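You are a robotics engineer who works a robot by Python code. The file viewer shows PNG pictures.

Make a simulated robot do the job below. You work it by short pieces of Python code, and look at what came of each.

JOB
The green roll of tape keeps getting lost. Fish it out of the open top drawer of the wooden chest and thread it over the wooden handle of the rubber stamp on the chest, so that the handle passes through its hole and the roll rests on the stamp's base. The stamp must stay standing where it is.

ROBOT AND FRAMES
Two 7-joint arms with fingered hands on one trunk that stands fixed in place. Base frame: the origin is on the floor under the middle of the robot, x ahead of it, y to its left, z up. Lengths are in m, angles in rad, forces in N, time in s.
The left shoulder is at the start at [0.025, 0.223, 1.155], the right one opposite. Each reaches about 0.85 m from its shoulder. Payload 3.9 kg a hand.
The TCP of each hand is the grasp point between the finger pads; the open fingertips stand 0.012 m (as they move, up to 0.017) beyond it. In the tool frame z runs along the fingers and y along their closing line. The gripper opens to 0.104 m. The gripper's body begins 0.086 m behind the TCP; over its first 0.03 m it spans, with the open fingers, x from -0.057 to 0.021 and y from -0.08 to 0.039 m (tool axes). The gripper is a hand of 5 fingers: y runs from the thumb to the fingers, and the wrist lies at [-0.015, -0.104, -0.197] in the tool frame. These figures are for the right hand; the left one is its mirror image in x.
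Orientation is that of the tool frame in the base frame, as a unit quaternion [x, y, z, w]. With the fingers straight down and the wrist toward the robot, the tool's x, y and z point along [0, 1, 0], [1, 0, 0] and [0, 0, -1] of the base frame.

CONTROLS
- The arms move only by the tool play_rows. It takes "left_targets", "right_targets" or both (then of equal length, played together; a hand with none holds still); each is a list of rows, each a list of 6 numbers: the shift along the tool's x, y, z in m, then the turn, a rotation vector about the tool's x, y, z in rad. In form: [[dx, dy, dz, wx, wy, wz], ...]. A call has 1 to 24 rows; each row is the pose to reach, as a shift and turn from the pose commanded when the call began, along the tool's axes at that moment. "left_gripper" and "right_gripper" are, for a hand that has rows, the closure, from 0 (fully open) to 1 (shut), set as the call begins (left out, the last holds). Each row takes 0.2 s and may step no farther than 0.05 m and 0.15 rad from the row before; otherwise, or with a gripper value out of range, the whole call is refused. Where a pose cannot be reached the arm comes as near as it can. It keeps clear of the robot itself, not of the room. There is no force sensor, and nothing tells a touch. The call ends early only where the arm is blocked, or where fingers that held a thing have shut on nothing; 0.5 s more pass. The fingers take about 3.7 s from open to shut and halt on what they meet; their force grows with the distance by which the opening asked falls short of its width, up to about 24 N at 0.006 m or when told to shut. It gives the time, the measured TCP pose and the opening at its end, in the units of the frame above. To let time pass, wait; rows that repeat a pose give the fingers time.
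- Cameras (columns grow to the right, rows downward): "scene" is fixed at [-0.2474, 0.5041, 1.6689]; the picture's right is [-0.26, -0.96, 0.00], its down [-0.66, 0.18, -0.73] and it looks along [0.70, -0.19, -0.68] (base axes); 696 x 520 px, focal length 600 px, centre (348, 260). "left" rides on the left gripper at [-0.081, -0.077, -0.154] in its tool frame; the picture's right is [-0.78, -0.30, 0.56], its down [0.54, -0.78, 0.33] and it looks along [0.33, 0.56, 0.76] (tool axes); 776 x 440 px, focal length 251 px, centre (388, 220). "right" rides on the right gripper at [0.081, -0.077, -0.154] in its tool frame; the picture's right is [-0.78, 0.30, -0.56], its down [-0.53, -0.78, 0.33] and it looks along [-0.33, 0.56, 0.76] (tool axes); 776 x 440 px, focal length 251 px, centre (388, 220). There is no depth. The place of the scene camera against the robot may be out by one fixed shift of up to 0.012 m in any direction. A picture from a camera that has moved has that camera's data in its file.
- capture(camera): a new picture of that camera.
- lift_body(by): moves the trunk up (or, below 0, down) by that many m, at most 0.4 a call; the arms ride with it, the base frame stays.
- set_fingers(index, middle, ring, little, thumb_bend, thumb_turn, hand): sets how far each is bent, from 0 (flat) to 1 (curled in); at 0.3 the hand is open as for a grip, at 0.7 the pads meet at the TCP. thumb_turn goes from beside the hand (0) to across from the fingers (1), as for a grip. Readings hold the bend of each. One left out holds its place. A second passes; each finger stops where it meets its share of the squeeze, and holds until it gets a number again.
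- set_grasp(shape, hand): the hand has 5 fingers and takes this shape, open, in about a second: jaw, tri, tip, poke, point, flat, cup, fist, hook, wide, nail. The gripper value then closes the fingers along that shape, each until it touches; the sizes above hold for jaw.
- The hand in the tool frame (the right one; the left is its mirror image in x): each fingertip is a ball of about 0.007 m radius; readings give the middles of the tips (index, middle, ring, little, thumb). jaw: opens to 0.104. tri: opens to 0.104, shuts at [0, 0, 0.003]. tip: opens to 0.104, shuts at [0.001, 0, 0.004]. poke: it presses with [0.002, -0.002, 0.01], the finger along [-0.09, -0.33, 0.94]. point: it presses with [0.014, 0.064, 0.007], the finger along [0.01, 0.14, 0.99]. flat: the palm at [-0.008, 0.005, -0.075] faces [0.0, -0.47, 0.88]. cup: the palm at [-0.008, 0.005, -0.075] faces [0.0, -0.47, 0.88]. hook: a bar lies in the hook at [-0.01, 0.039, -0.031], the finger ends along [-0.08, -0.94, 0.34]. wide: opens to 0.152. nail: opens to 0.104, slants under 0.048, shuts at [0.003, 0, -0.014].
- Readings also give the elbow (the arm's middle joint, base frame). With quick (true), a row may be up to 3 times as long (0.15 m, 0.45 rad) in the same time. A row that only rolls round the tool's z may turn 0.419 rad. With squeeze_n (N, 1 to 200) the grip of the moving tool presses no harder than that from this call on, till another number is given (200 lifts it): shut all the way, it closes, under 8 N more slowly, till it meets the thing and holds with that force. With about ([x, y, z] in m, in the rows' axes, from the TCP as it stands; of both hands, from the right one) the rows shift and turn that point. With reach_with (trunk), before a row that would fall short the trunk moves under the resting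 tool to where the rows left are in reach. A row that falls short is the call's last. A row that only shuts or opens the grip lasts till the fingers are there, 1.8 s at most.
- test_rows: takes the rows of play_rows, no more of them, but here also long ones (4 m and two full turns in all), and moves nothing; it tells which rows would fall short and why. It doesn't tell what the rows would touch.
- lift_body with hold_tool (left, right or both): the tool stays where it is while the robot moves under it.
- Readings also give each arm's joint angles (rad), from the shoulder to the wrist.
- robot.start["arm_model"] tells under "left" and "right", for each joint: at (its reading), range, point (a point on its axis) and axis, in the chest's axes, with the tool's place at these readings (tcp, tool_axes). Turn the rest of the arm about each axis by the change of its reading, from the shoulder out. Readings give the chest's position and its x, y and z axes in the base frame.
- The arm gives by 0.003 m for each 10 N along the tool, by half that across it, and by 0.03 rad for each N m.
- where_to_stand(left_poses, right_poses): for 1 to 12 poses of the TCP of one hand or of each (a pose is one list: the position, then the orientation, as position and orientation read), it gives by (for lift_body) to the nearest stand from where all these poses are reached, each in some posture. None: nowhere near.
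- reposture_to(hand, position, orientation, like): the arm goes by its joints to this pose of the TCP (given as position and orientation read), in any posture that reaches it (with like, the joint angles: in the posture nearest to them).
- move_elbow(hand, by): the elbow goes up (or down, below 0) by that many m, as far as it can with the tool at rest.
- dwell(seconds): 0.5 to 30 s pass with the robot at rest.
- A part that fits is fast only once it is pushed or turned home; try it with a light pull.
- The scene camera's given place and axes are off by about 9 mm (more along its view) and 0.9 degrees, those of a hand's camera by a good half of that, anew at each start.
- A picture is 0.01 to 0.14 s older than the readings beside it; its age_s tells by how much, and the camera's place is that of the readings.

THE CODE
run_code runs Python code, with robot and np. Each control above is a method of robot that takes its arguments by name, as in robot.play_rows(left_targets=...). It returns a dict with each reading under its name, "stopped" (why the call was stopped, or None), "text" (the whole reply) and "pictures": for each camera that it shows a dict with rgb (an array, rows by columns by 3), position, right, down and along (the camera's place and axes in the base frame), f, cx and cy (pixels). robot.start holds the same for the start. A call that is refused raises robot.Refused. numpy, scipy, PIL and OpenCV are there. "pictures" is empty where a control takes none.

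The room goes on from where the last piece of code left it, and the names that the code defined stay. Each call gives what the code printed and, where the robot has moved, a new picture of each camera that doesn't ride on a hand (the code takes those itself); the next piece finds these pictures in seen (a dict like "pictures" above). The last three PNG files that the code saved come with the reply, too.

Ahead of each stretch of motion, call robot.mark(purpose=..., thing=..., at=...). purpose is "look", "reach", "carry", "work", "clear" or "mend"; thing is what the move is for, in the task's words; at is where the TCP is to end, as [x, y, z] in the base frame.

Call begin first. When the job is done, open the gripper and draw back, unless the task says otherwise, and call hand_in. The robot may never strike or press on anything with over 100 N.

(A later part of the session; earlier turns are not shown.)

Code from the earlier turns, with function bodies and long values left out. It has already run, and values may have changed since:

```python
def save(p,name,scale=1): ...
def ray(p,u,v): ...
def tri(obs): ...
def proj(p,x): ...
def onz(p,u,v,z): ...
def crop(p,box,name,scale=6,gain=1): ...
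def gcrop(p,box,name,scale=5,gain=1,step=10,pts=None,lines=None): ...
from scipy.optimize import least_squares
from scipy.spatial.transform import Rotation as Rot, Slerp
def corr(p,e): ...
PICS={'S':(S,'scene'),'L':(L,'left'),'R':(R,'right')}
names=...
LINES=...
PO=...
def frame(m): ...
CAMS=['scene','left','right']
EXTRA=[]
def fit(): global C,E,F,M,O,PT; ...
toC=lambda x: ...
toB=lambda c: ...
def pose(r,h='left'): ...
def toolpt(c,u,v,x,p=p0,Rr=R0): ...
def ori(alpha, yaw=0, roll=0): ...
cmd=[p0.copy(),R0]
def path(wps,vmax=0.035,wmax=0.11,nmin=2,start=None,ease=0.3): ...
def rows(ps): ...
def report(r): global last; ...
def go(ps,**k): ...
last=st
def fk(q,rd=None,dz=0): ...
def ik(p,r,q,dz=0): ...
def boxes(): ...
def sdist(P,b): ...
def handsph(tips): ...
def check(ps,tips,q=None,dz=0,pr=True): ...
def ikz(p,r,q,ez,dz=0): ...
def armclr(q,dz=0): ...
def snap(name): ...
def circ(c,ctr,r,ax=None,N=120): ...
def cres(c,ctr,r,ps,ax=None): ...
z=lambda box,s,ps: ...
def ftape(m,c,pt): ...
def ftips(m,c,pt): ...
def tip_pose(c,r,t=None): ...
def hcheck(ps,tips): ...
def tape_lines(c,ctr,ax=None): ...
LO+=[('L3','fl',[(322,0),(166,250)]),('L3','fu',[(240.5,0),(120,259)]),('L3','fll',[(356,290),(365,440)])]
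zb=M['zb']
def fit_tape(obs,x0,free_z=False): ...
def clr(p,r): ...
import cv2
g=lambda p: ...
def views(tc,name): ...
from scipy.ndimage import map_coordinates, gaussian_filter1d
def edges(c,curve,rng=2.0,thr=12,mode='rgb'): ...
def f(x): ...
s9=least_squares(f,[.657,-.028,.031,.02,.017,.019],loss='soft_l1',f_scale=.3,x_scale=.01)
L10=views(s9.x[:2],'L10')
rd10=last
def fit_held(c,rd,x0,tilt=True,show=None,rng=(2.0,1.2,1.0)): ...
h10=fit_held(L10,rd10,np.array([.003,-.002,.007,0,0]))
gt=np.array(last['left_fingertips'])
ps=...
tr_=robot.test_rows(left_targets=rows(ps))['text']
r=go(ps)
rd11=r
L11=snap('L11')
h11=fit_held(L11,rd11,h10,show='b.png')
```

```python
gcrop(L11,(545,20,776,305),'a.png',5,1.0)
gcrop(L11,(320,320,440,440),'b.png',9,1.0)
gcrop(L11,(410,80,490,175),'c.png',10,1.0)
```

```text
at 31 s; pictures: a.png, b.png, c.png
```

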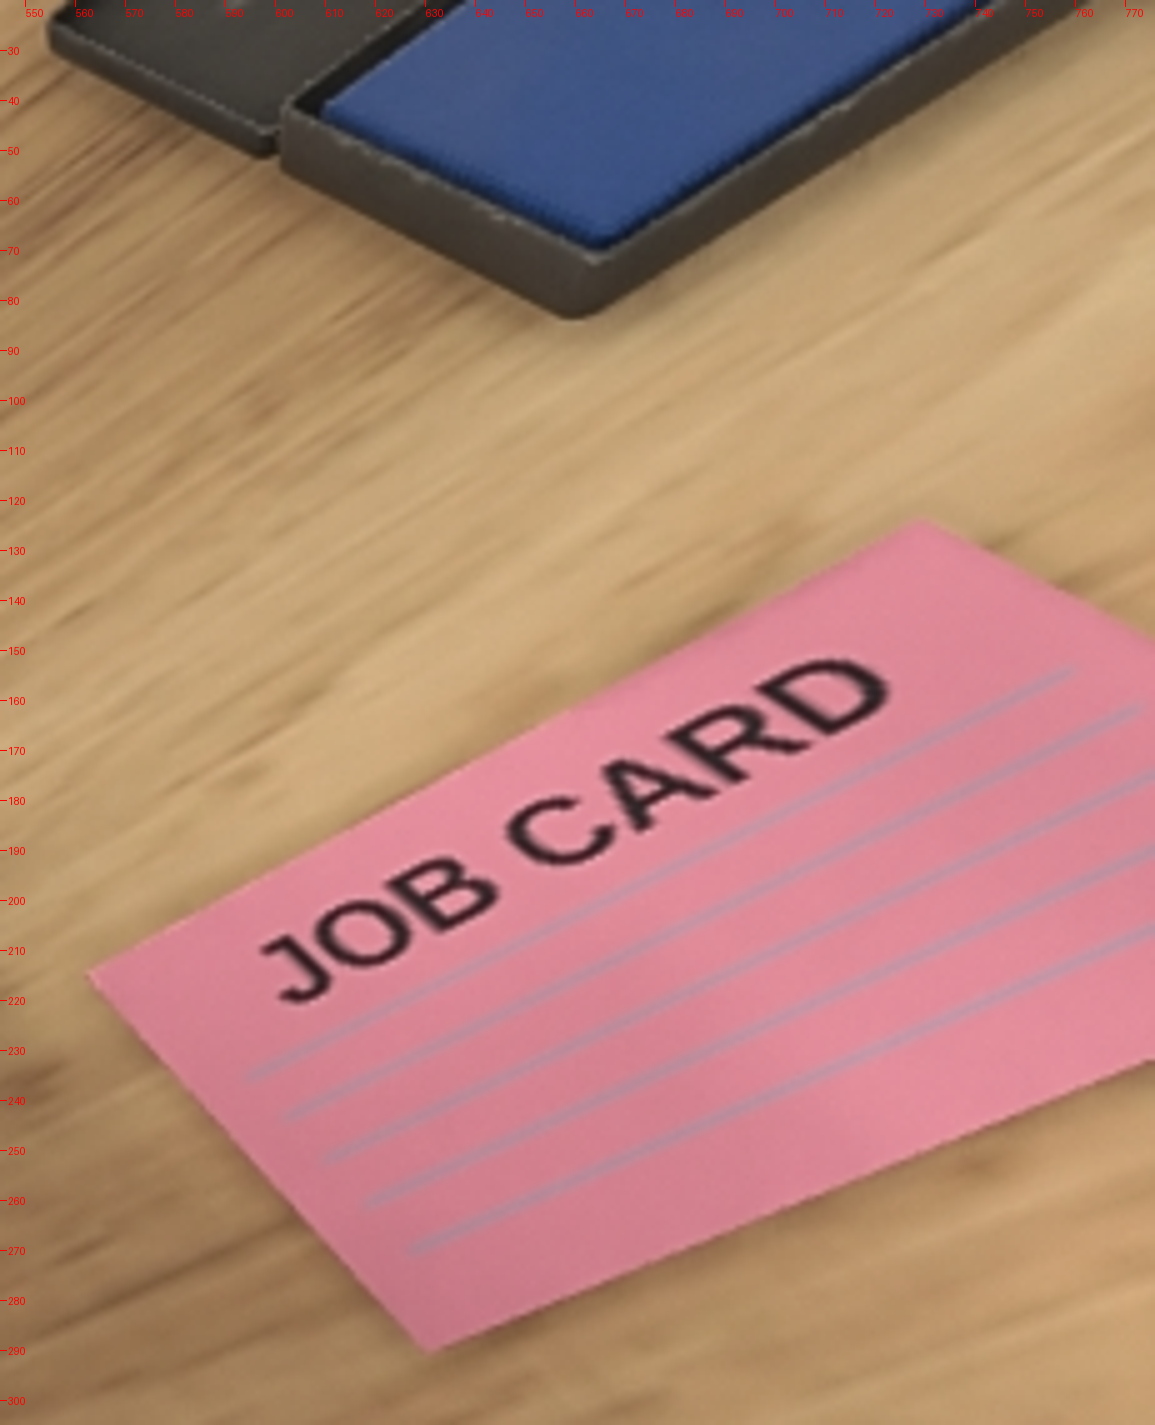

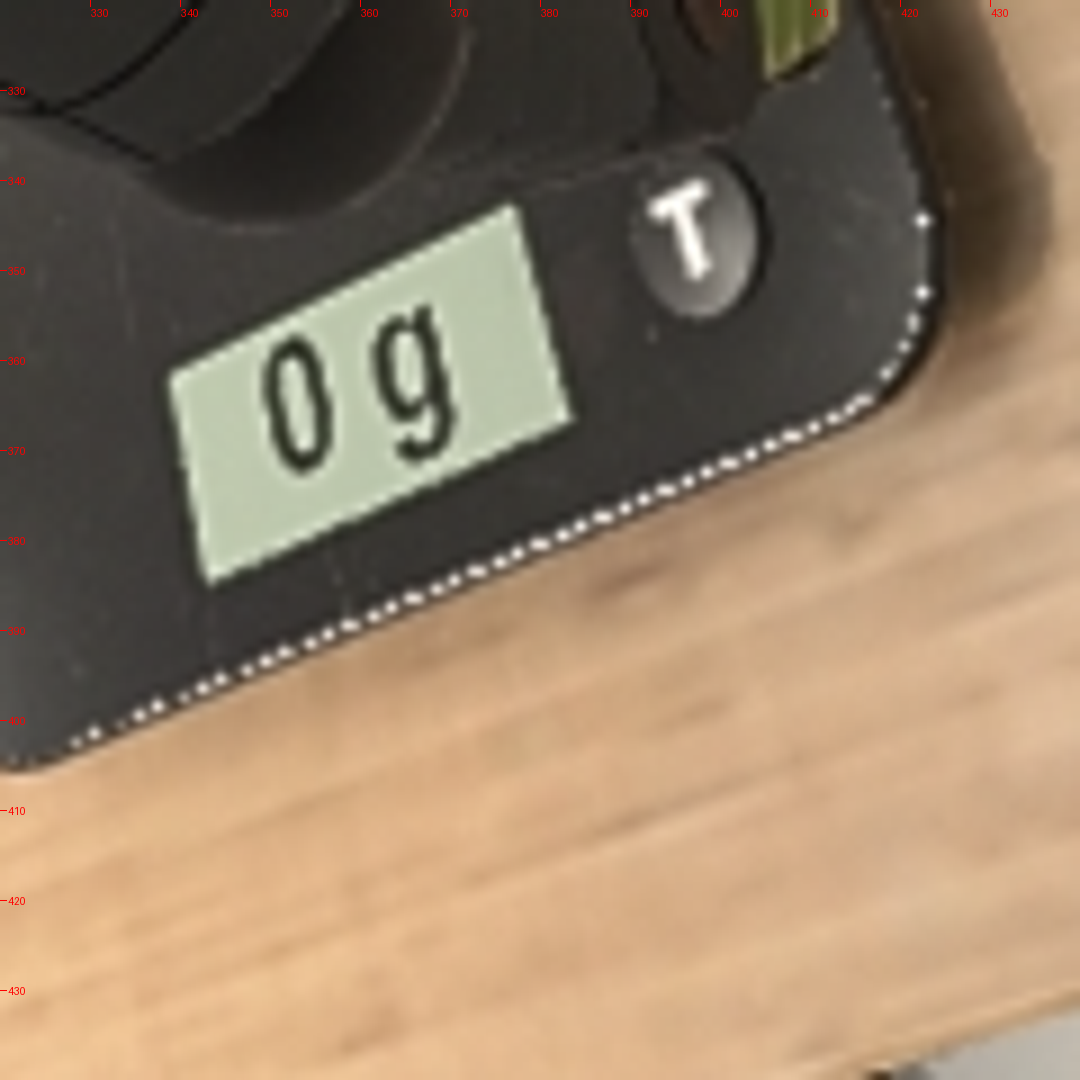

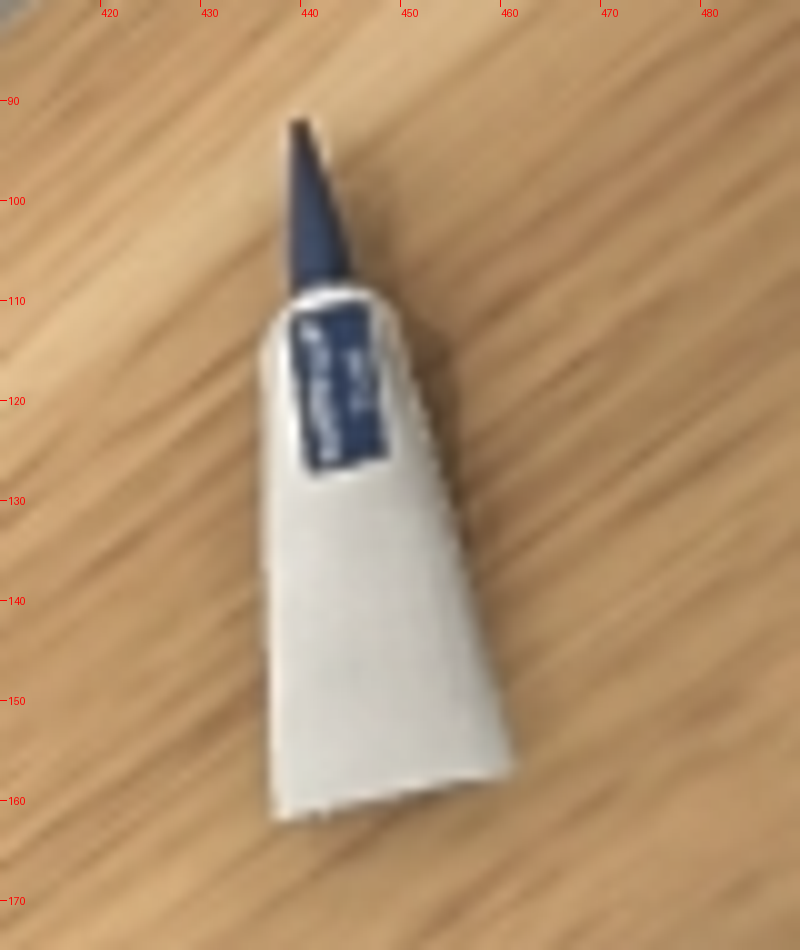

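```python
new={'c1':(729,123.2),'c4':(562.3,214.6),'c3':(630.6,290.6),'p4':(609.4,41.6),'p3':(664.8,68.6),'d1':(338.4,361.7),'d2':(343,385.2),'d3':(377.3,342.4),'d4':(384,366.7),'T':(395.8,344.3),'tb1':(437.2,162.3),'tb2':(461.6,157.2),'s1':(434.8,249.8),'s2':(437.5,252.2)}
for k,v_ in new.items(): PO[k][0].append(('L11',)+v_)
PO['s3']=([('L11',473,225.2),('S',189.7,275.4)],None);PO['s4']=([('L11',475.5,227.8),('S',190.8,279.3)],None)
PO['tip']=([('L11',440,91.8),('S',123.3,218.2)],None)
PO['knob']=([('L11',428.75,212.4),('S',167.4,261.7)],None)
LO+=[('L11','be',[(500,0),(311,172)])]
def fit2(used):
    global M2,E,PT,C2
    keys=list(names);pk=list(PO);nk=len(keys);hk=[k for k in used if k.startswith('L')]
    x0=np.concatenate([[names[k] for k in keys]]+[E[c] for c in CAMS]+[np.zeros(6*len(hk))]+[tri([(C[c],u,v) for c,u,v in PO[k][0]])[0] for k in pk])
    def unp(x):
        m=dict(zip(keys,x));e=dict(zip(CAMS,x[nk:nk+18].reshape(3,6)));d=dict(zip(hk,x[nk+18:nk+18+6*len(hk)].reshape(-1,6)));pt=dict(zip(pk,x[nk+18+6*len(hk):].reshape(-1,3)))
        return m,e,d,pt,{k:corr(PICS[k][0],e[PICS[k][1]]+d.get(k,0)) for k in used}
    def res(x):
        m,e,dd,pt,c=unp(x);o,Fm=frame(m);r=[]
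        for k,l,ps in LO:
            a,d=LINES[l](m);a=o+Fm@a;d=Fm@d;nn=np.cross(a-c[k]['position'],d)
            nc=np.array([nn@c[k]['right'],nn@c[k]['down'],nn@c[k]['along']])
            sg=3 if (k=='L3' and l in('fu','fl')) else 1.0
            for u,v in ps: r.append((nc@[u-c[k]['cx'],v-c[k]['cy'],c[k]['f']])/np.hypot(*nc[:2])/sg)
        for k in pk:
            for cc,u,v in PO[k][0]: r+=list((proj(c[cc],pt[k])-[u,v])/0.35)
            if PO[k][1] is not None: r.append((pt[k][2]-m['H']-.0003)/0.0002)
        r.append((m['ur']-(m['W']-m['ul']))/0.002)
        r+=[(pt[k][2]-pt['d1'][2])/.0002 for k in('d2','d3','d4')]+[(pt['s1'][2]-pt['s3'][2])/.0002,(pt['s2'][2]-pt['s4'][2])/.0002]
        a=pt['s1']+pt['s2']-pt['s3']-pt['s4'];a[2]=0;a/=np.linalg.norm(a);r.append((pt['knob']-(pt['s1']+pt['s2']+pt['s3']+pt['s4'])/4)@a/.0002)
        for f in EXTRA: r+=list(f(m,c,pt))
        r+=list(e['scene']/[.008,.008,.01,.01,.01,.01])+list(e['left']/[.0035,.0035,.004,.006,.006,.006])+list(e['right']/[.0035,.0035,.004,.006,.006,.006])
        for k in hk: r+=list(dd[k]/[.0006,.0006,.0006,.0015,.0015,.0015])
        return np.array(r)
    s=least_squares(res,x0,loss='soft_l1',x_scale=0.01,max_nfev=25)
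    M2,E,dd,PT,C2=unp(s.x);sd=np.sqrt(np.diag(np.linalg.pinv(s.jac.T@s.jac)))
    print('rms',np.sqrt(np.mean(s.fun**2)),'max',np.abs(s.fun).max())
    print({k:(round(float(M2[k]),4),round(float(sd[i]),4)) for i,k in enumerate(keys)});print(E,dd)
fit2(['S','L','R','L1','L3','L11'])
for k in PT: print(k,toC(PT[k]))
print(np.linalg.norm(PT['c1']-PT['c4']),np.linalg.norm(PT['c3']-PT['c4']))
c=C2['L11'];print('cam shift',(c['position']-L11['position'])@F)
def sph_outline(c,ctr,r):
    d=ctr-c['position'];D=np.linalg.norm(d);d/=D;a=np.cross(d,[0,0,1]);a/=np.linalg.norm(a)
    return circ(c,ctr-d*r*r/D,r*np.sqrt(1-r*r/D/D),np.stack([a,np.cross(d,a),d],1))
ek=edges(c,sph_outline(c,PT['knob'],.015),1.5,8)[0]
dist=[np.linalg.norm(np.cross(ray(c,u,v)[1],PT['knob']-c['position'])) for u,v in ek];print('knob r',np.median(dist),np.std(dist))
h11=fit_held(c,rd11,h11)
for u,v in [(420.5,231.5),(429.3,250.5),(475.7,222),(464,202)]: print(toC(onz(c,u,v,M2['H']+.019)))
print('foot',[toC(onz(c,u,v,M2['H']+.019))[:2]-toC(PT['knob'])[:2] for u,v in [(441,232),(446.5,234),(451.5,231.5),(453.8,226),(451,220)]])
gcrop(c,(390,170,490,270),'c.png',9,1.0,pts=ek)
```

```text
rms 0.6349196093672852 max 3.9001382761974974
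{'x0': (0.724, 0.0019), 'y0': (0.1351, 0.0017), 'th': (0.7859, 0.0025), 'H': (0.9491, 0.0012), 'W': (0.7968, 0.0023), 'D': (0.4495, 0.0021), 't': (0.0197, 0.0009), 'no': (-0.2374, 0.0009), 'ni': (-0.2204, 0.0008), 'zf': (0.922, 0.002), 'uf': (0.0112, 0.0022), 'ur': (0.0543, 0.0015), 'ul': (0.7419, 0.002), 'ws': (0.0123, 0.0007), 'zs': (0.8925, 0.0015), 'zb': (0.7675, 0.0016), 'nf': (-0.2082, 0.0008), 'tu': (0.6653, 0.0019), 'tn': (0.0914, 0.001), 'tr': (0.0313, 0.0003), 'tc': (0.0205, 0.0003), 'ti': (0.0172, 0.0003), 'tH': (0.0189, 0.0005)}
{'scene': array([-0.0067, -0.0008,  0.0038,  0.0021,  0.0106,  0.0005]), 'left': array([ 0.004 , -0.0009, -0.006 , -0.0003, -0.0014,  0.0038]), 'right': array([-0.0027,  0.0043, -0.0075,  0.0026, -0.0074, -0.0005])} {'L': array([ 0.0001, -0.0001,  0.0004,  0.0028, -0.0001,  0.0004]), 'L1': array([-0.0001, -0.0001,  0.    , -0.0004,  0.0003, -0.0003]), 'L3': array([ 0.0002,  0.0006, -0.0002, -0.0009,  0.0003,  0.    ]), 'L11': array([-0.0001, -0.0003, -0.0003, -0.0002, -0.0007,  0.    ])}
c1 [0.2528 0.1253 0.9494]
c2 [0.2532 0.049  0.9494]
c3 [0.3802 0.0479 0.9494]
c4 [0.3806 0.1244 0.9494]
tb1 [0.4506 0.2585 0.9595]
tb2 [0.423  0.2493 0.9504]
d1 [0.6684 0.0907 0.9678]
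d2 [0.6682 0.0661 0.9678]
p1 [0.1472 0.2523 0.962 ]
p2 [0.1459 0.1929 0.9586]
p3 [0.2485 0.1891 0.9626]
p4 [0.2472 0.2517 0.9612]
d3 [0.6073 0.0908 0.9678]
d4 [0.6075 0.0663 0.9677]
T [0.5829 0.0805 0.9705]
s1 [0.5032 0.1533 0.9634]
s2 [0.5037 0.153  0.9545]
s3 [0.4535 0.1552 0.9634]
s4 [0.4535 0.155  0.9545]
tip [0.395  0.364  0.9601]
knob [0.4791 0.1698 1.0094]
0.12778002067947178 0.07651284349742274
cam shift [-0.0018 -0.0004  0.0007]
knob r 0.015592980110600644 0.0002522636853099857
held mm [ 1.25 -3.82  6.27] tilt deg [0.3  0.18] rms 0.17 bottom [0.5195 0.1141 1.0476] top [0.5194 0.1142 1.0665]
[0.5078 0.1803 0.9681]
[0.5077 0.1538 0.9681]
[0.4491 0.1545 0.9681]
[0.4483 0.1822 0.9681]
foot [array([ 0.0074, -0.0041]), array([ 0.0029, -0.0097]), array([-0.0032, -0.0102]), array([-0.0082, -0.006 ]), array([-0.0088,  0.002 ])]
at 31 s; pictures: c.png
```

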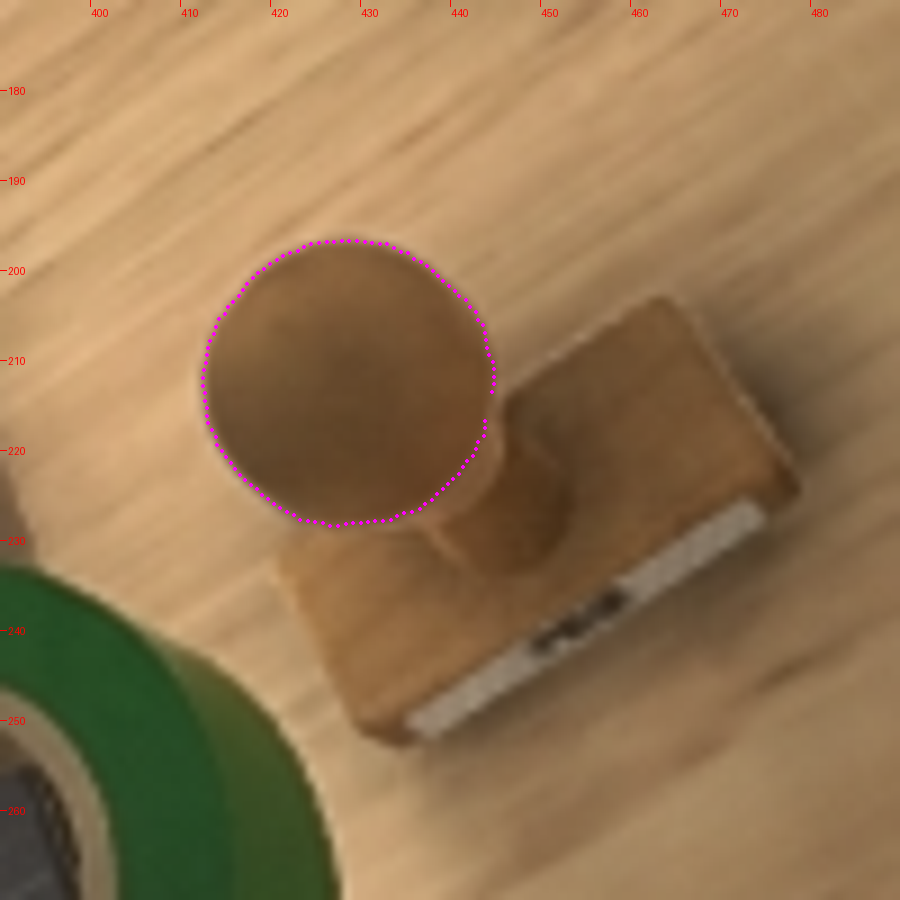

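```python
for k in('tr','tc','ti','tH'): M[k]*=1.007
C.update(C2);L11=C['L11']
h11=fit_held(L11,rd11,h11)
p,q=pose(rd11);bot=toC(p+q.apply(h11[:3]))-[0,0,M['tH']/2]
K=np.array([0.4789,0.1692,1.0096])
d=np.array([K[0],K[1],1.0285])-bot;print(d)
c0=toC(cmd[0])
ps=path([(toB(c0+d*[.88,.88,.35]),ori(0)),(toB(c0+d),ori(0))],vmax=0.012,ease=0.4)
print([toC(p).round(4) for p,_ in ps])
r=go(ps);rd12=r
L12=snap('L12');save(L12,'a.png',2)
h12=fit_held(L12,rd12,h11)
gcrop(L12,(340,215,480,335),'b.png',8,1.3)
gcrop(L12,(340,215,480,335),'c.png',8,1.3,lines=[sph_outline(L12,toB(K),.0155)],pts=proj(L12,np.array([PT[k] for k in('s1','s2','s3','s4')])))
```

```text
held mm [ 1.87 -3.28  7.4 ] tilt deg [0.3  0.18] rms 0.171 bottom [0.5201 0.1146 1.0464] top [0.52   0.1147 1.0654]
[-0.0411  0.0545 -0.0179]
[array([0.5162, 0.119 , 1.062 ]), array([0.5139, 0.1221, 1.062 ]), array([0.51  , 0.1273, 1.0619]), array([0.5045, 0.1345, 1.0616]), array([0.4978, 0.1434, 1.0608]), array([0.491 , 0.1525, 1.0595]), array([0.4844, 0.1612, 1.0574]), array([0.4794, 0.1678, 1.0541]), array([0.4773, 0.1706, 1.0487]), array([0.4762, 0.172 , 1.0453]), array([0.4759, 0.1725, 1.0441])]
stopped None t 33.8 tcpC [0.4743 0.1725 1.0464] err [-0.0016 -0.0001  0.0023] [-0.0011  0.0026 -0.    ]
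elbowC [ 0.6684 -0.1272  1.1019] q [1.112, 1.148, -0.51, 1.391, 0.763, -1.613, 0.688] open 0.052 bend [0.52, 0.51, 0.58, 0.57, 0.48, 1.0] chest [-0.0137, 0.0021, 1.1581]
tipsC
 [[0.4681 0.2038 1.0427]
 [0.4845 0.2035 1.0418]
 [0.5021 0.1964 1.0469]
 [0.5171 0.1987 1.0591]
 [0.4744 0.1337 1.0433]]
held mm [ 3.12 -4.36  5.65] tilt deg [0.29 0.44] rms 0.181 bottom [0.4775 0.1681 1.0313] top [0.4773 0.1681 1.0503]
at 34 s; pictures: scene, a.png, b.png, c.png
```

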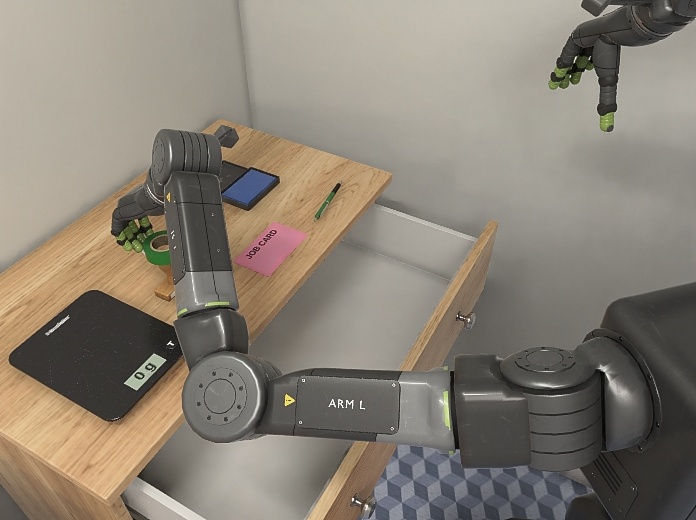

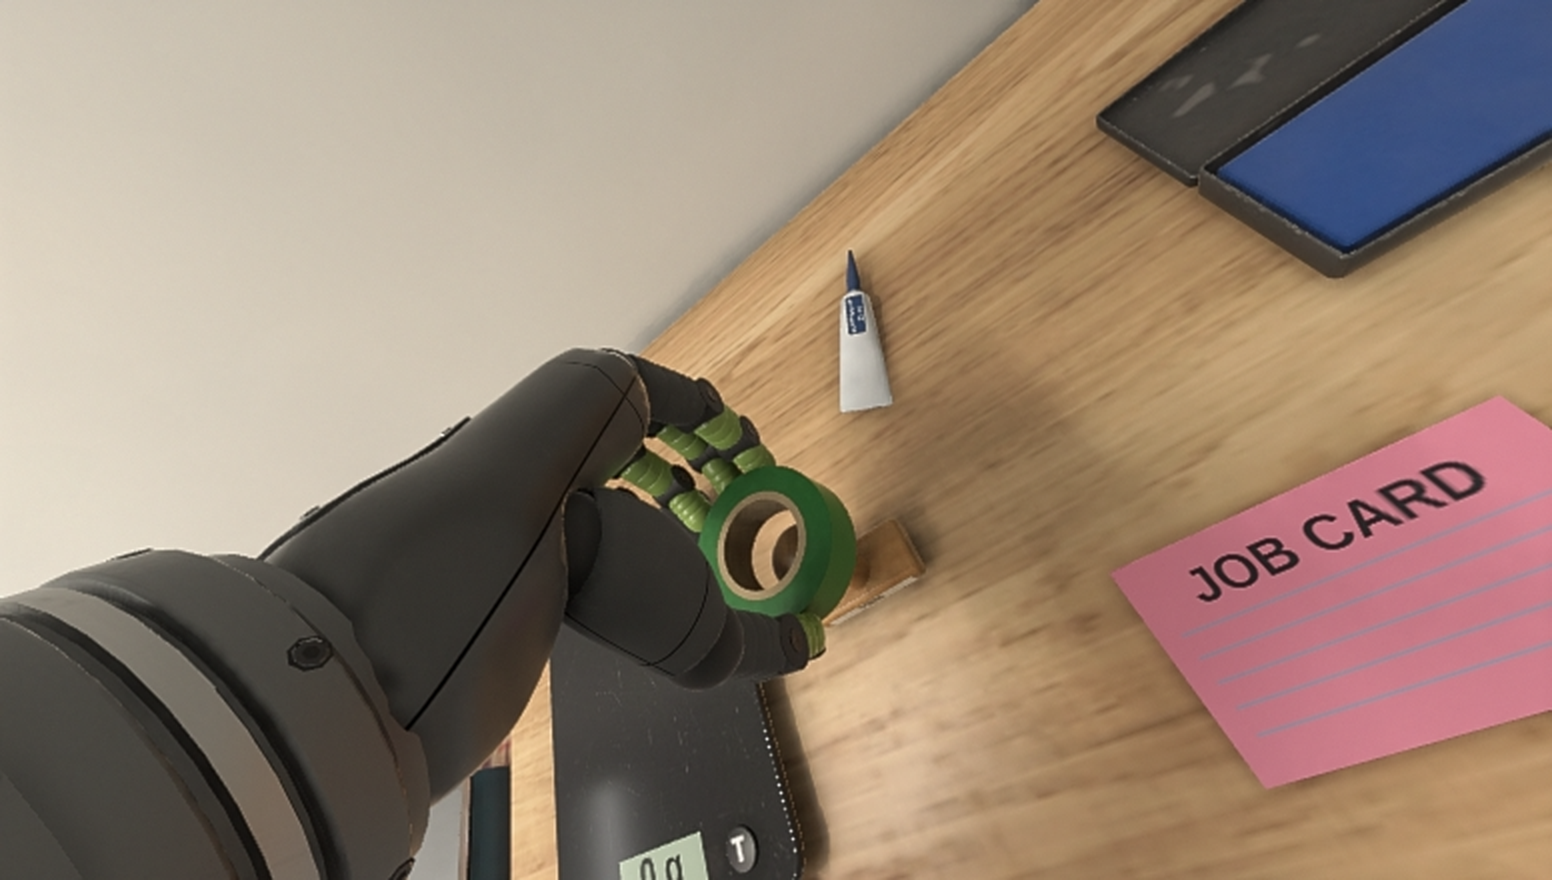

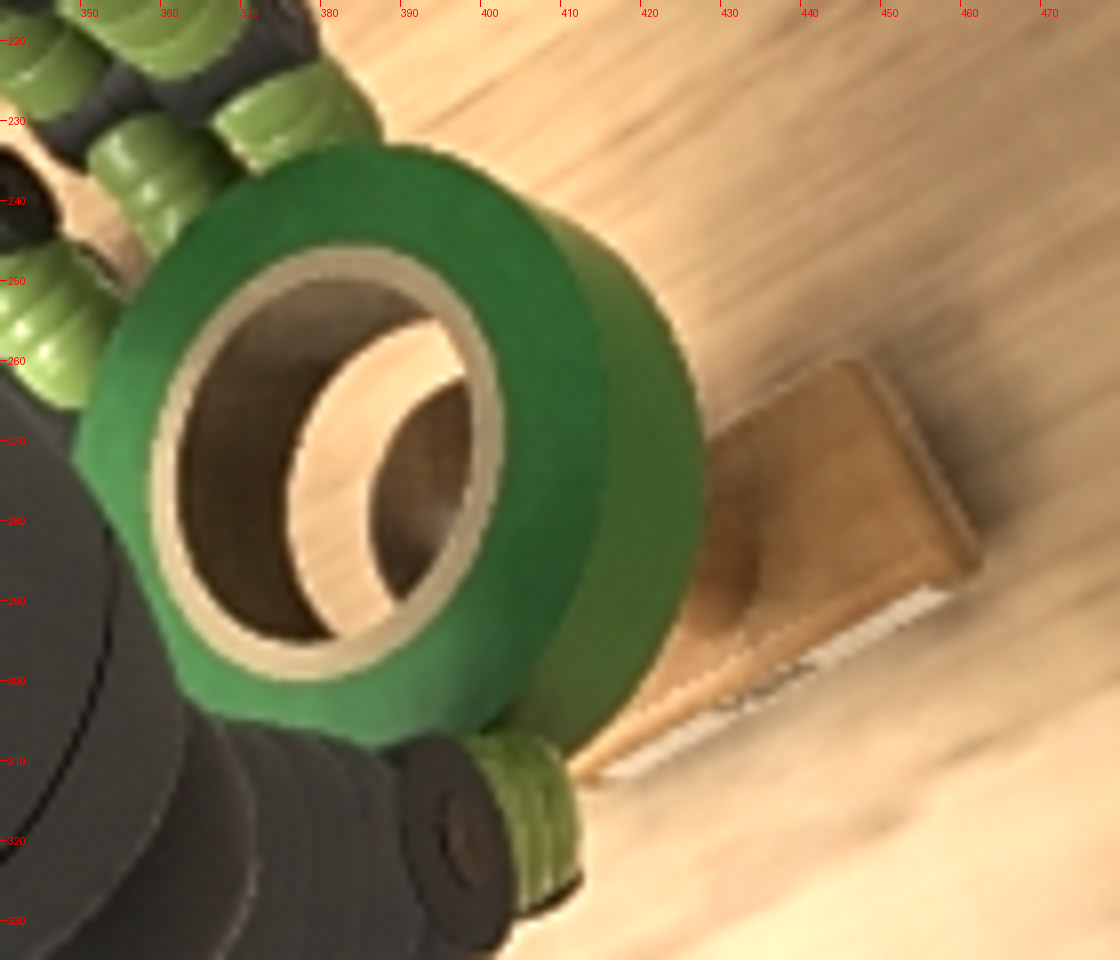

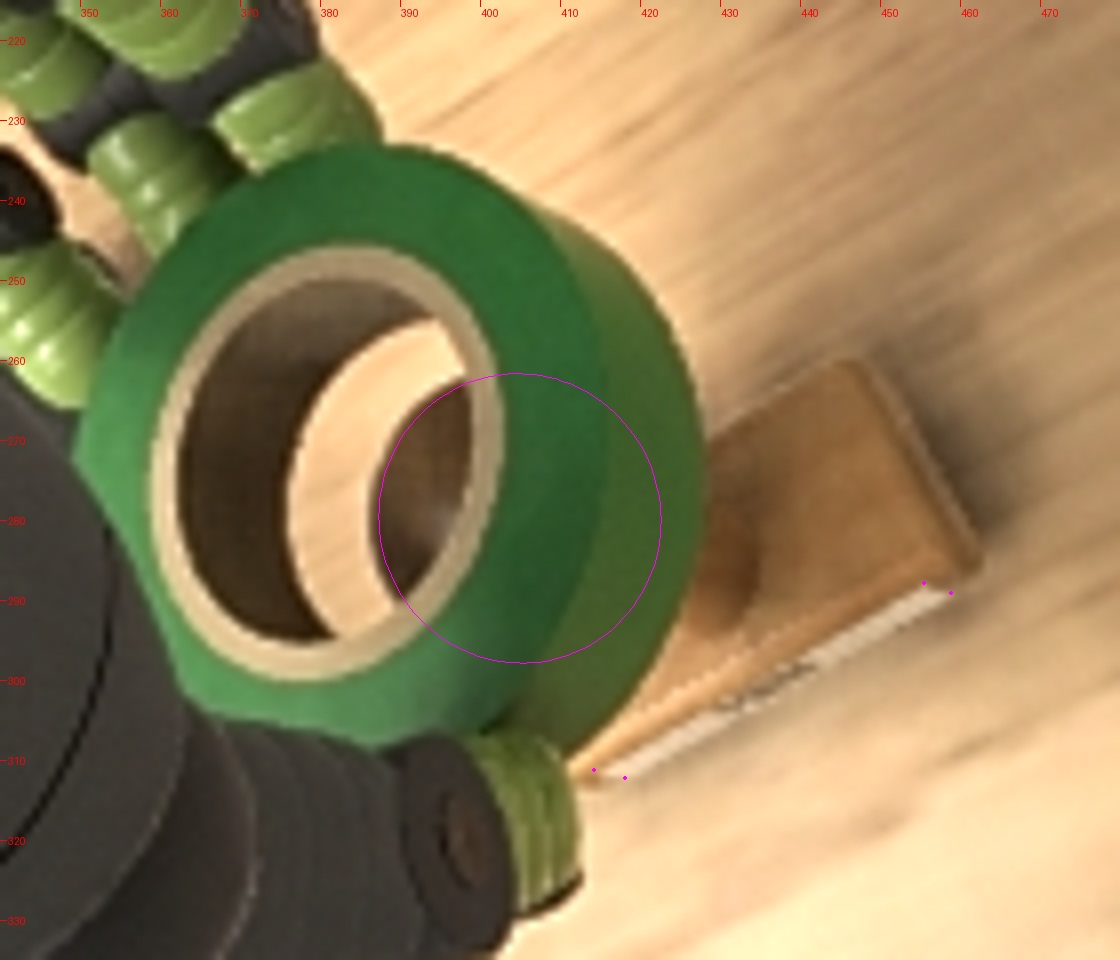

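```python
from scipy.ndimage import gaussian_filter
def camM(c): return np.stack([c['right'],c['down'],c['along']],1)
for nm,c,rd,h in(('11',L11,rd11,h11),('12',L12,rd12,h12)):
    p,q=pose(rd);x=(p+q.apply(h[:3])-c['position'])@camM(c);print(nm,'tape in cam',x*1000,'cam in tool',q.inv().apply(PICS['L'+nm][0]['position']-p))
p,q=pose(rd10);print('10',(p+q.apply(h10[:3])-L10['position'])@camM(L10)*1007)
def hp(c):
    g=np.log(c['rgb'][...,1].astype(float)+10);return gaussian_filter(g,1.0)-gaussian_filter(g,5)
Ht=M2['H']
U,N=np.meshgrid(np.arange(.2,.56,.0015),np.arange(.012,.43,.0015));G=toB(np.c_[U.ravel(),N.ravel(),np.full(U.size,Ht)])
def mask(c):
    m=np.ones((440,776),np.uint8)
    cv2.fillPoly(m,[np.array([(0,160),(340,160),(400,205),(442,250),(442,310),(415,360),(0,440)])],0)
    for lo,hi in(([.435,.14,0],[.52,.195,.08]),([.38,.235,0],[.46,.375,.015]),([.12,.17,0],[.27,.35,.02]),([.53,.04,0],[.75,.3,.025])):
        P=np.array([[a,b,Ht+h] for a in(lo[0],hi[0]) for b in(lo[1],hi[1]) for h in(lo[2],hi[2])])
        cv2.fillConvexPoly(m,cv2.convexHull(proj(c,toB(P)).astype(np.int32)),0)
    m[:6]=0;m[-6:]=0;m[:,-6:]=0
    return m
def samp(a,c,G,order=1):
    x=proj(c,G)-.5;return map_coordinates(a,[x[:,1],x[:,0]],order=order,cval=0)
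def register(c,ref):
    ok=(samp(mask(c),c,G,0)>0)&(samp(mask(ref),ref,G,0)>0);g=G[ok];a=samp(hp(ref),ref,g);b=hp(c)
    s=least_squares(lambda e:samp(b,corr(c,e),g)-a,np.zeros(6),loss='soft_l1',f_scale=.01,x_scale=.001,jac=lambda e:np.stack([(samp(b,corr(c,e+d),g)-samp(b,corr(c,e-d),g))/6e-4 for d in np.eye(6)*3e-4],1))
    print('reg',s.x*1000,'n',ok.sum(),'corr',np.corrcoef(a,s.fun+a)[0,1]);return corr(c,s.x)
R12=register(L12,L11)
e12=edges(R12,sph_outline(R12,toB(K),.0155),2,10)[0];e12=e12[(e12[:,0]<396.5)&(e12[:,1]<288)]
ek2=ek[~((ek[:,0]>433)&(ek[:,1]>213))]
def sres(c,ps,x): 
    D=np.linalg.norm(toB(x[:3])-c['position']);return [(np.linalg.norm(np.cross(ray(c,u,v)[1],toB(x[:3])-c['position']))-x[3])/D*c['f'] for u,v in ps]
s=least_squares(lambda x:np.r_[sres(L11,ek2,x),sres(R12,e12,x)],np.r_[K,.0155],x_scale=.01);print('knob stereo',s.x.round(5).tolist(),np.std(s.fun))
s=least_squares(lambda x:np.r_[sres(R12,e12,np.r_[x,K[2],.0155])],K[:2],x_scale=.01);print('knob at known z',s.x)
hh=fit_held(R12,rd12,h12)
p,q=pose(rd12);bot=p+q.apply(hh[:3])-[0,0,M['tH']/2]
S4=dict(C['S']);S4['rgb']=robot.capture(camera='scene')['pictures']['scene']['rgb']
gcrop(S4,(120,215,200,310),'a.png',10,1.2,lines=tape_lines(S4,bot)+[sph_outline(S4,toB(K),.0155)])
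gcrop(S4,(120,215,200,310),'b.png',10,1.2)
gcrop(R12,(340,215,480,335),'c.png',8,1.3,lines=[sph_outline(R12,toB(K),.0155)],pts=np.vstack([e12,proj(R12,np.array([PT[k] for k in('s1','s2','s3','s4')]))]))
```

```text
11 tape in cam [ -1.0231  42.0852 196.6438] cam in tool [-0.0821 -0.0763 -0.1524]
12 tape in cam [ -1.0652  42.3671 196.9505] cam in tool [-0.081  -0.0772 -0.155 ]
10 [ -1.1921  41.604  196.4905]
reg [ 1.4067 -0.2678  2.1956 -2.0585 -3.764  -1.5591] n 33182 corr 0.9656348999309707
knob stereo [0.47937, 0.17008, 1.00916, 0.0156] 0.16651471608452842
knob at known z [0.4792 0.1699]
held mm [ 3.38 -3.47  7.81] tilt deg [0.19 0.59] rms 0.17 bottom [0.4778 0.169  1.0291] top [0.4776 0.169  1.0481]
at 34 s; pictures: a.png, b.png, c.png
```

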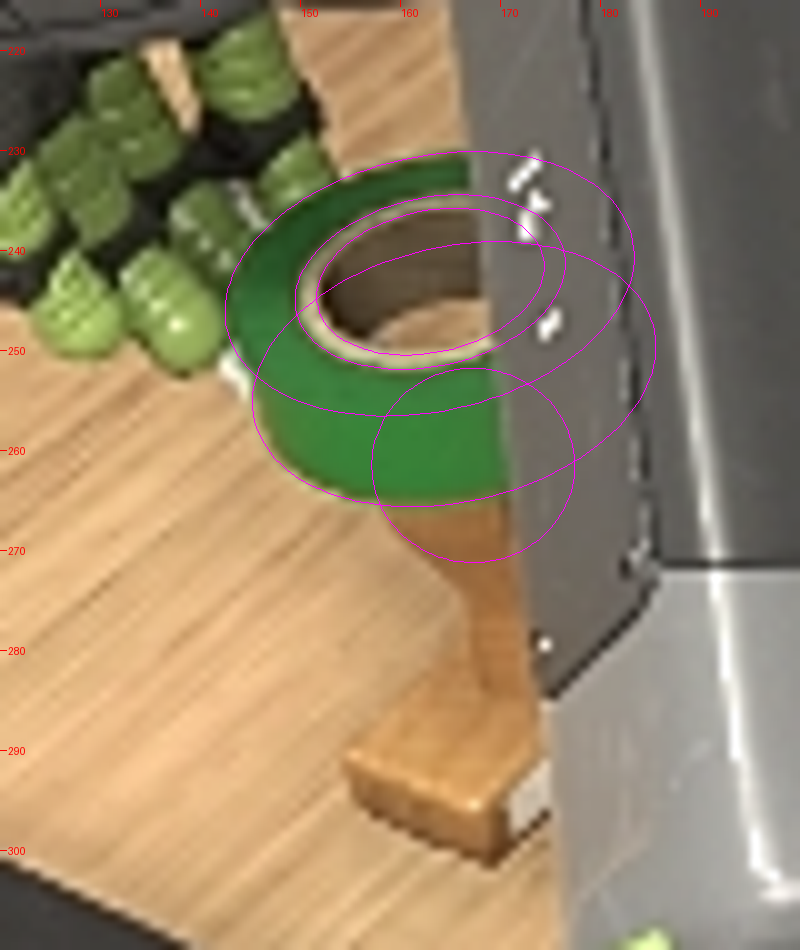

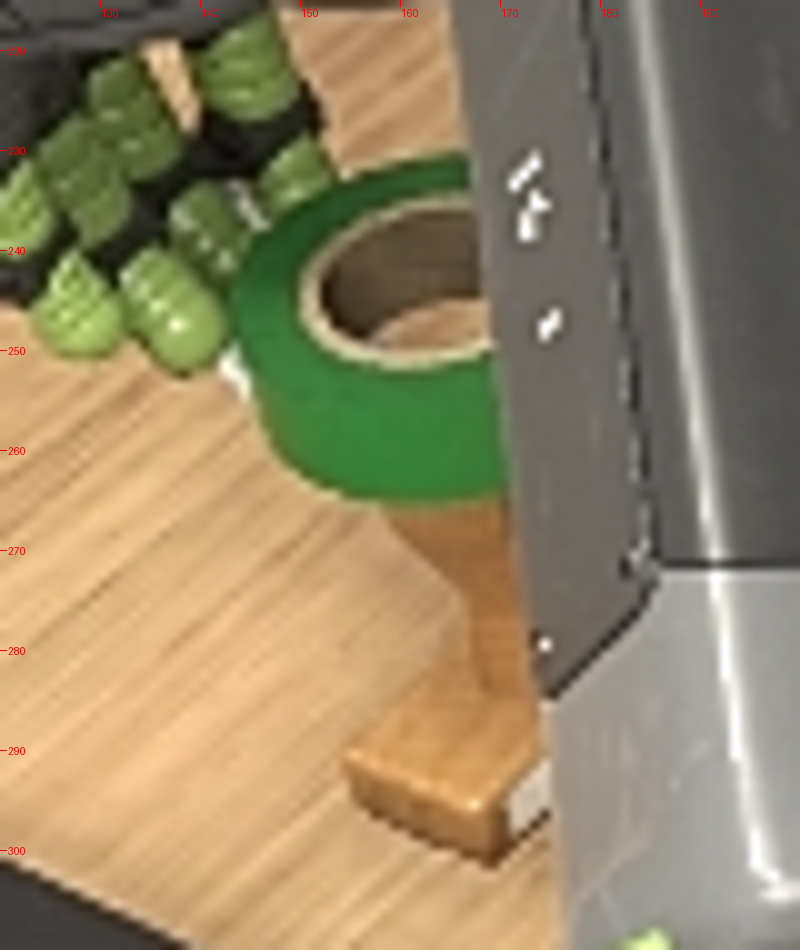

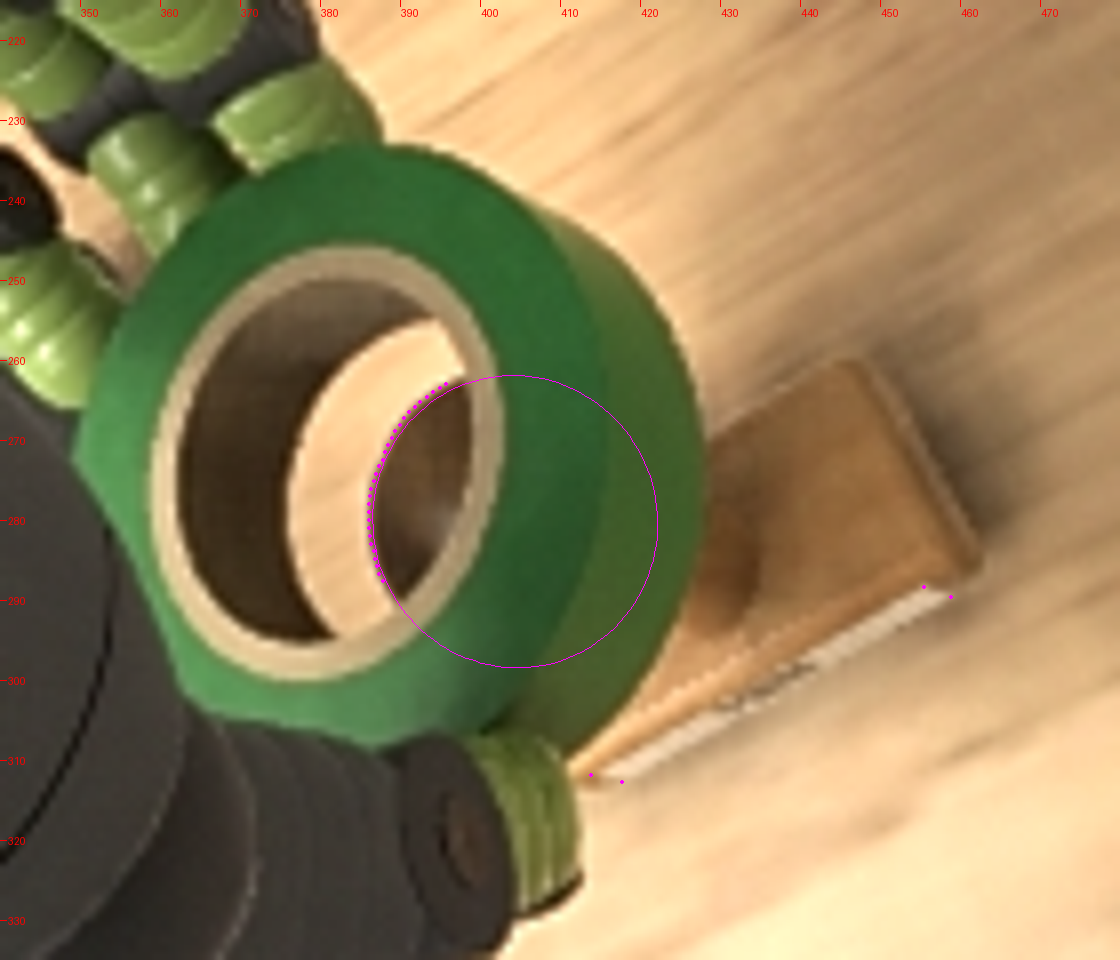

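```python
K=np.array([0.4792,0.1698,1.0094])
c0=toC(cmd[0])
ps=path([(toB(c0+[.0018,.0011,-.0105]),ori(0))],vmax=0.005)
r=go(ps);rd13=r
def align(name,rd,hx):
    c=register(snap(name),L11);h=fit_held(c,rd,hx)
    p,q=pose(rd);mid=p+q.apply(h[:3]);print('in cam',(mid-c['position'])@camM(c)*1000,'offset mm',(toC(mid)-K)*1000)
    Sx=dict(C['S']);Sx['rgb']=robot.capture(camera='scene')['pictures']['scene']['rgb']
    gcrop(Sx,(120,220,210,315),'a.png',10,1.2,lines=tape_lines(Sx,mid-[0,0,M['tH']/2])+[sph_outline(Sx,toB(K),.0156)])
    gcrop(c,(330,215,480,335),'c.png',8,1.3,lines=[sph_outline(c,toB(K),.0156)],pts=proj(c,np.array([PT[k] for k in('s1','s2','s3','s4')])))
    return c,h,toC(mid)
R13,h13,m13=align('L13',rd13,hh)
```

```text
stopped None t 34.9 tcpC [0.4772 0.1739 1.0351] err [-0.0005  0.0003  0.0015] [-0.0018  0.0008 -0.    ]
elbowC [ 0.6711 -0.134   1.0968] q [1.077, 1.159, -0.504, 1.396, 0.77, -1.585, 0.698] open 0.052 bend [0.52, 0.51, 0.58, 0.57, 0.48, 1.0] chest [-0.0138, 0.0022, 1.1581]
tipsC
 [[0.471  0.2052 1.0315]
 [0.4874 0.2049 1.0305]
 [0.505  0.1978 1.0356]
 [0.5201 0.2002 1.0478]
 [0.4773 0.1351 1.0319]]
reg [ 1.9537 -1.2716  0.806  -1.9815 -2.9379 -0.8259] n 32385 corr 0.9570524589723574
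held mm [ 2.78 -4.    7.23] tilt deg [0.16 0.61] rms 0.177 bottom [0.4801 0.1699 1.0184] top [0.4799 0.17   1.0374]
in cam [ -1.0542  42.3729 197.0319] offset mm [ 0.7643  0.1548 18.4612]
at 35 s; pictures: scene, a.png, c.png
```

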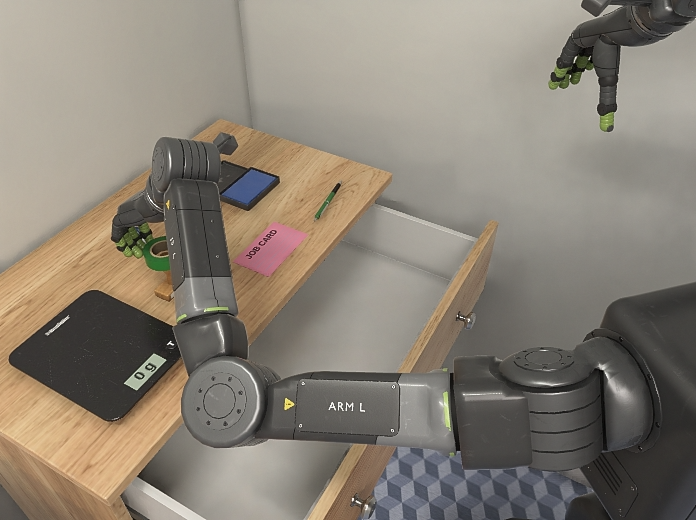

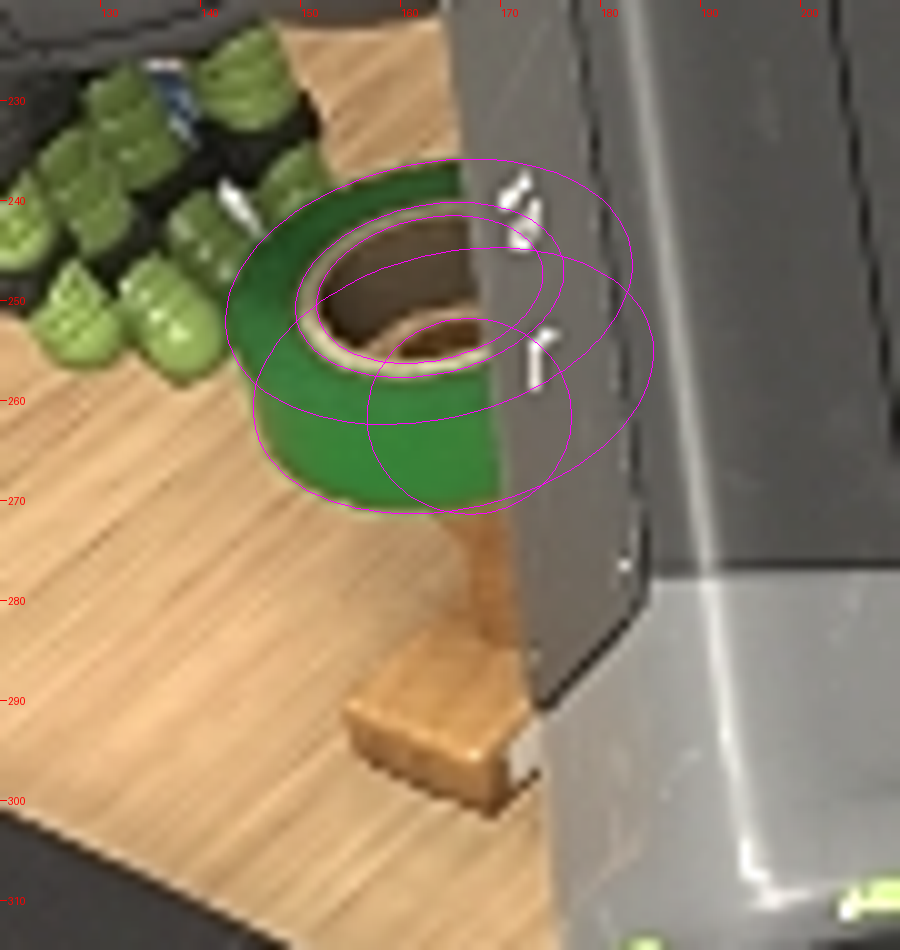

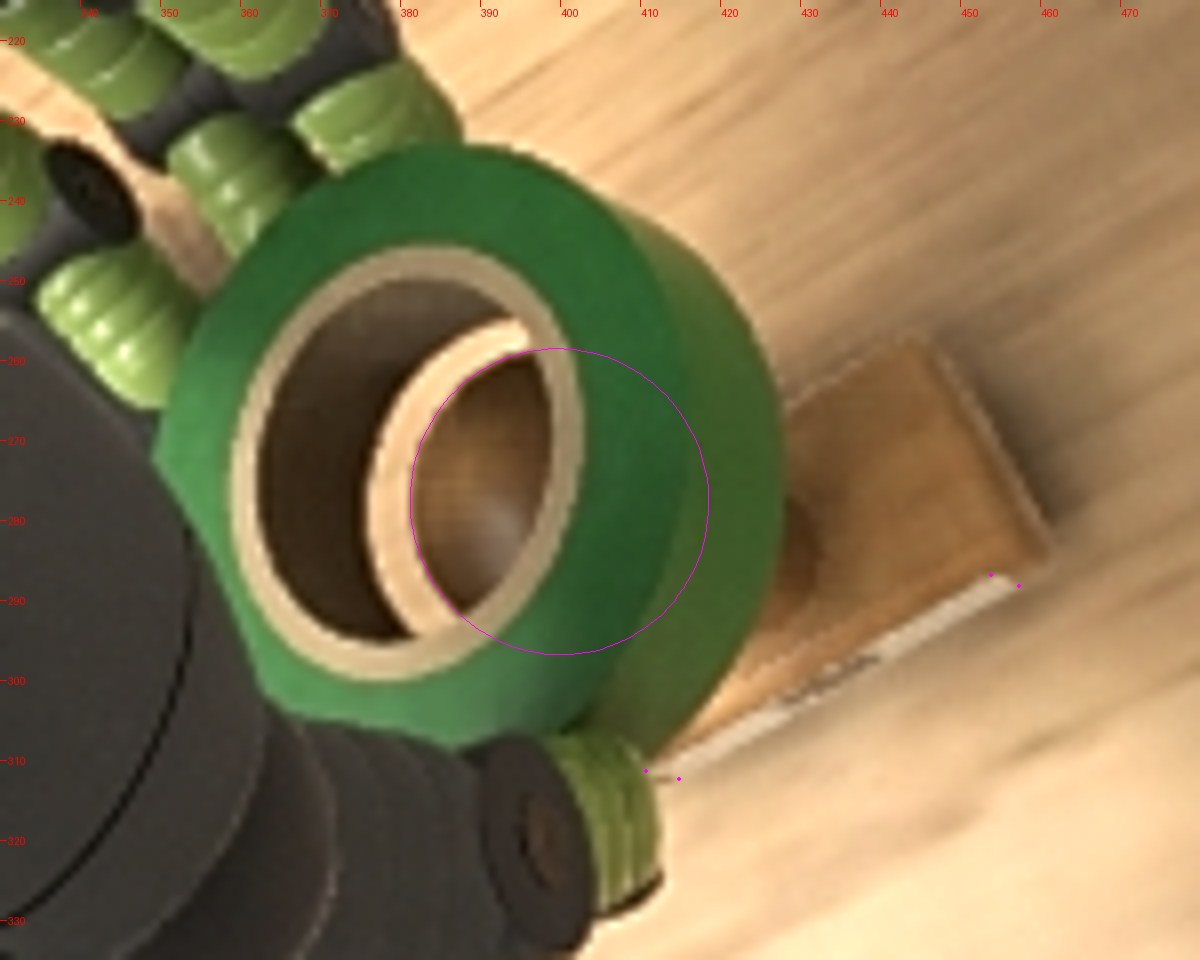

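```python
c0=toC(cmd[0])
ps=path([(toB(c0+[-.0004,0,-.005]),ori(0)),(toB(c0+[-.0004,0,-.0518]),ori(0))],vmax=0.0045,ease=0.2)
tr_=robot.test_rows(left_targets=rows(ps))['text'];print(tr_,len(ps))
assert tr_.startswith('every row')
robot.mark(purpose='carry',thing='green roll of tape',at=[float(a) for a in ps[-1][0]])
r=go(ps);rd14=r
R14,h14,m14=align('L14',rd14,h13)
save(R14,'b.png',2)
```

```text
every row is in reach
left fingertips at the last pose, as now bent (base frame): [[0.536, 0.613, 0.98], [0.525, 0.624, 0.98], [0.507, 0.632, 0.984], [0.498, 0.644, 0.996], [0.482, 0.567, 0.981]] 15
stopped None t 38.3 tcpC [0.4774 0.1741 0.9836] err [0.0001 0.0005 0.0018] [-0.0018  0.0008 -0.    ]
elbowC [ 0.6829 -0.1423  1.0842] q [0.925, 1.182, -0.497, 1.419, 0.78, -1.464, 0.764] open 0.052 bend [0.52, 0.51, 0.58, 0.57, 0.48, 1.0] chest [-0.0139, 0.0022, 1.158]
tipsC
 [[0.4712 0.2055 0.98  ]
 [0.4876 0.2052 0.979 ]
 [0.5052 0.198  0.9841]
 [0.5203 0.2004 0.9963]
 [0.4775 0.1354 0.9804]]
reg [ 0.9651  0.3376  0.7834 -1.7789 -3.7866  0.8561] n 28544 corr 0.9100359424401508
held mm [ 2.9  -3.33  8.2 ] tilt deg [0.45 0.93] rms 0.188 bottom [0.4805 0.1708 0.9659] top [0.4801 0.1709 0.9849]
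in cam [ -1.1328  42.3704 196.8187] offset mm [  1.0986   1.0284 -34.0074]
at 38 s; pictures: scene, a.png, c.png, b.png
```

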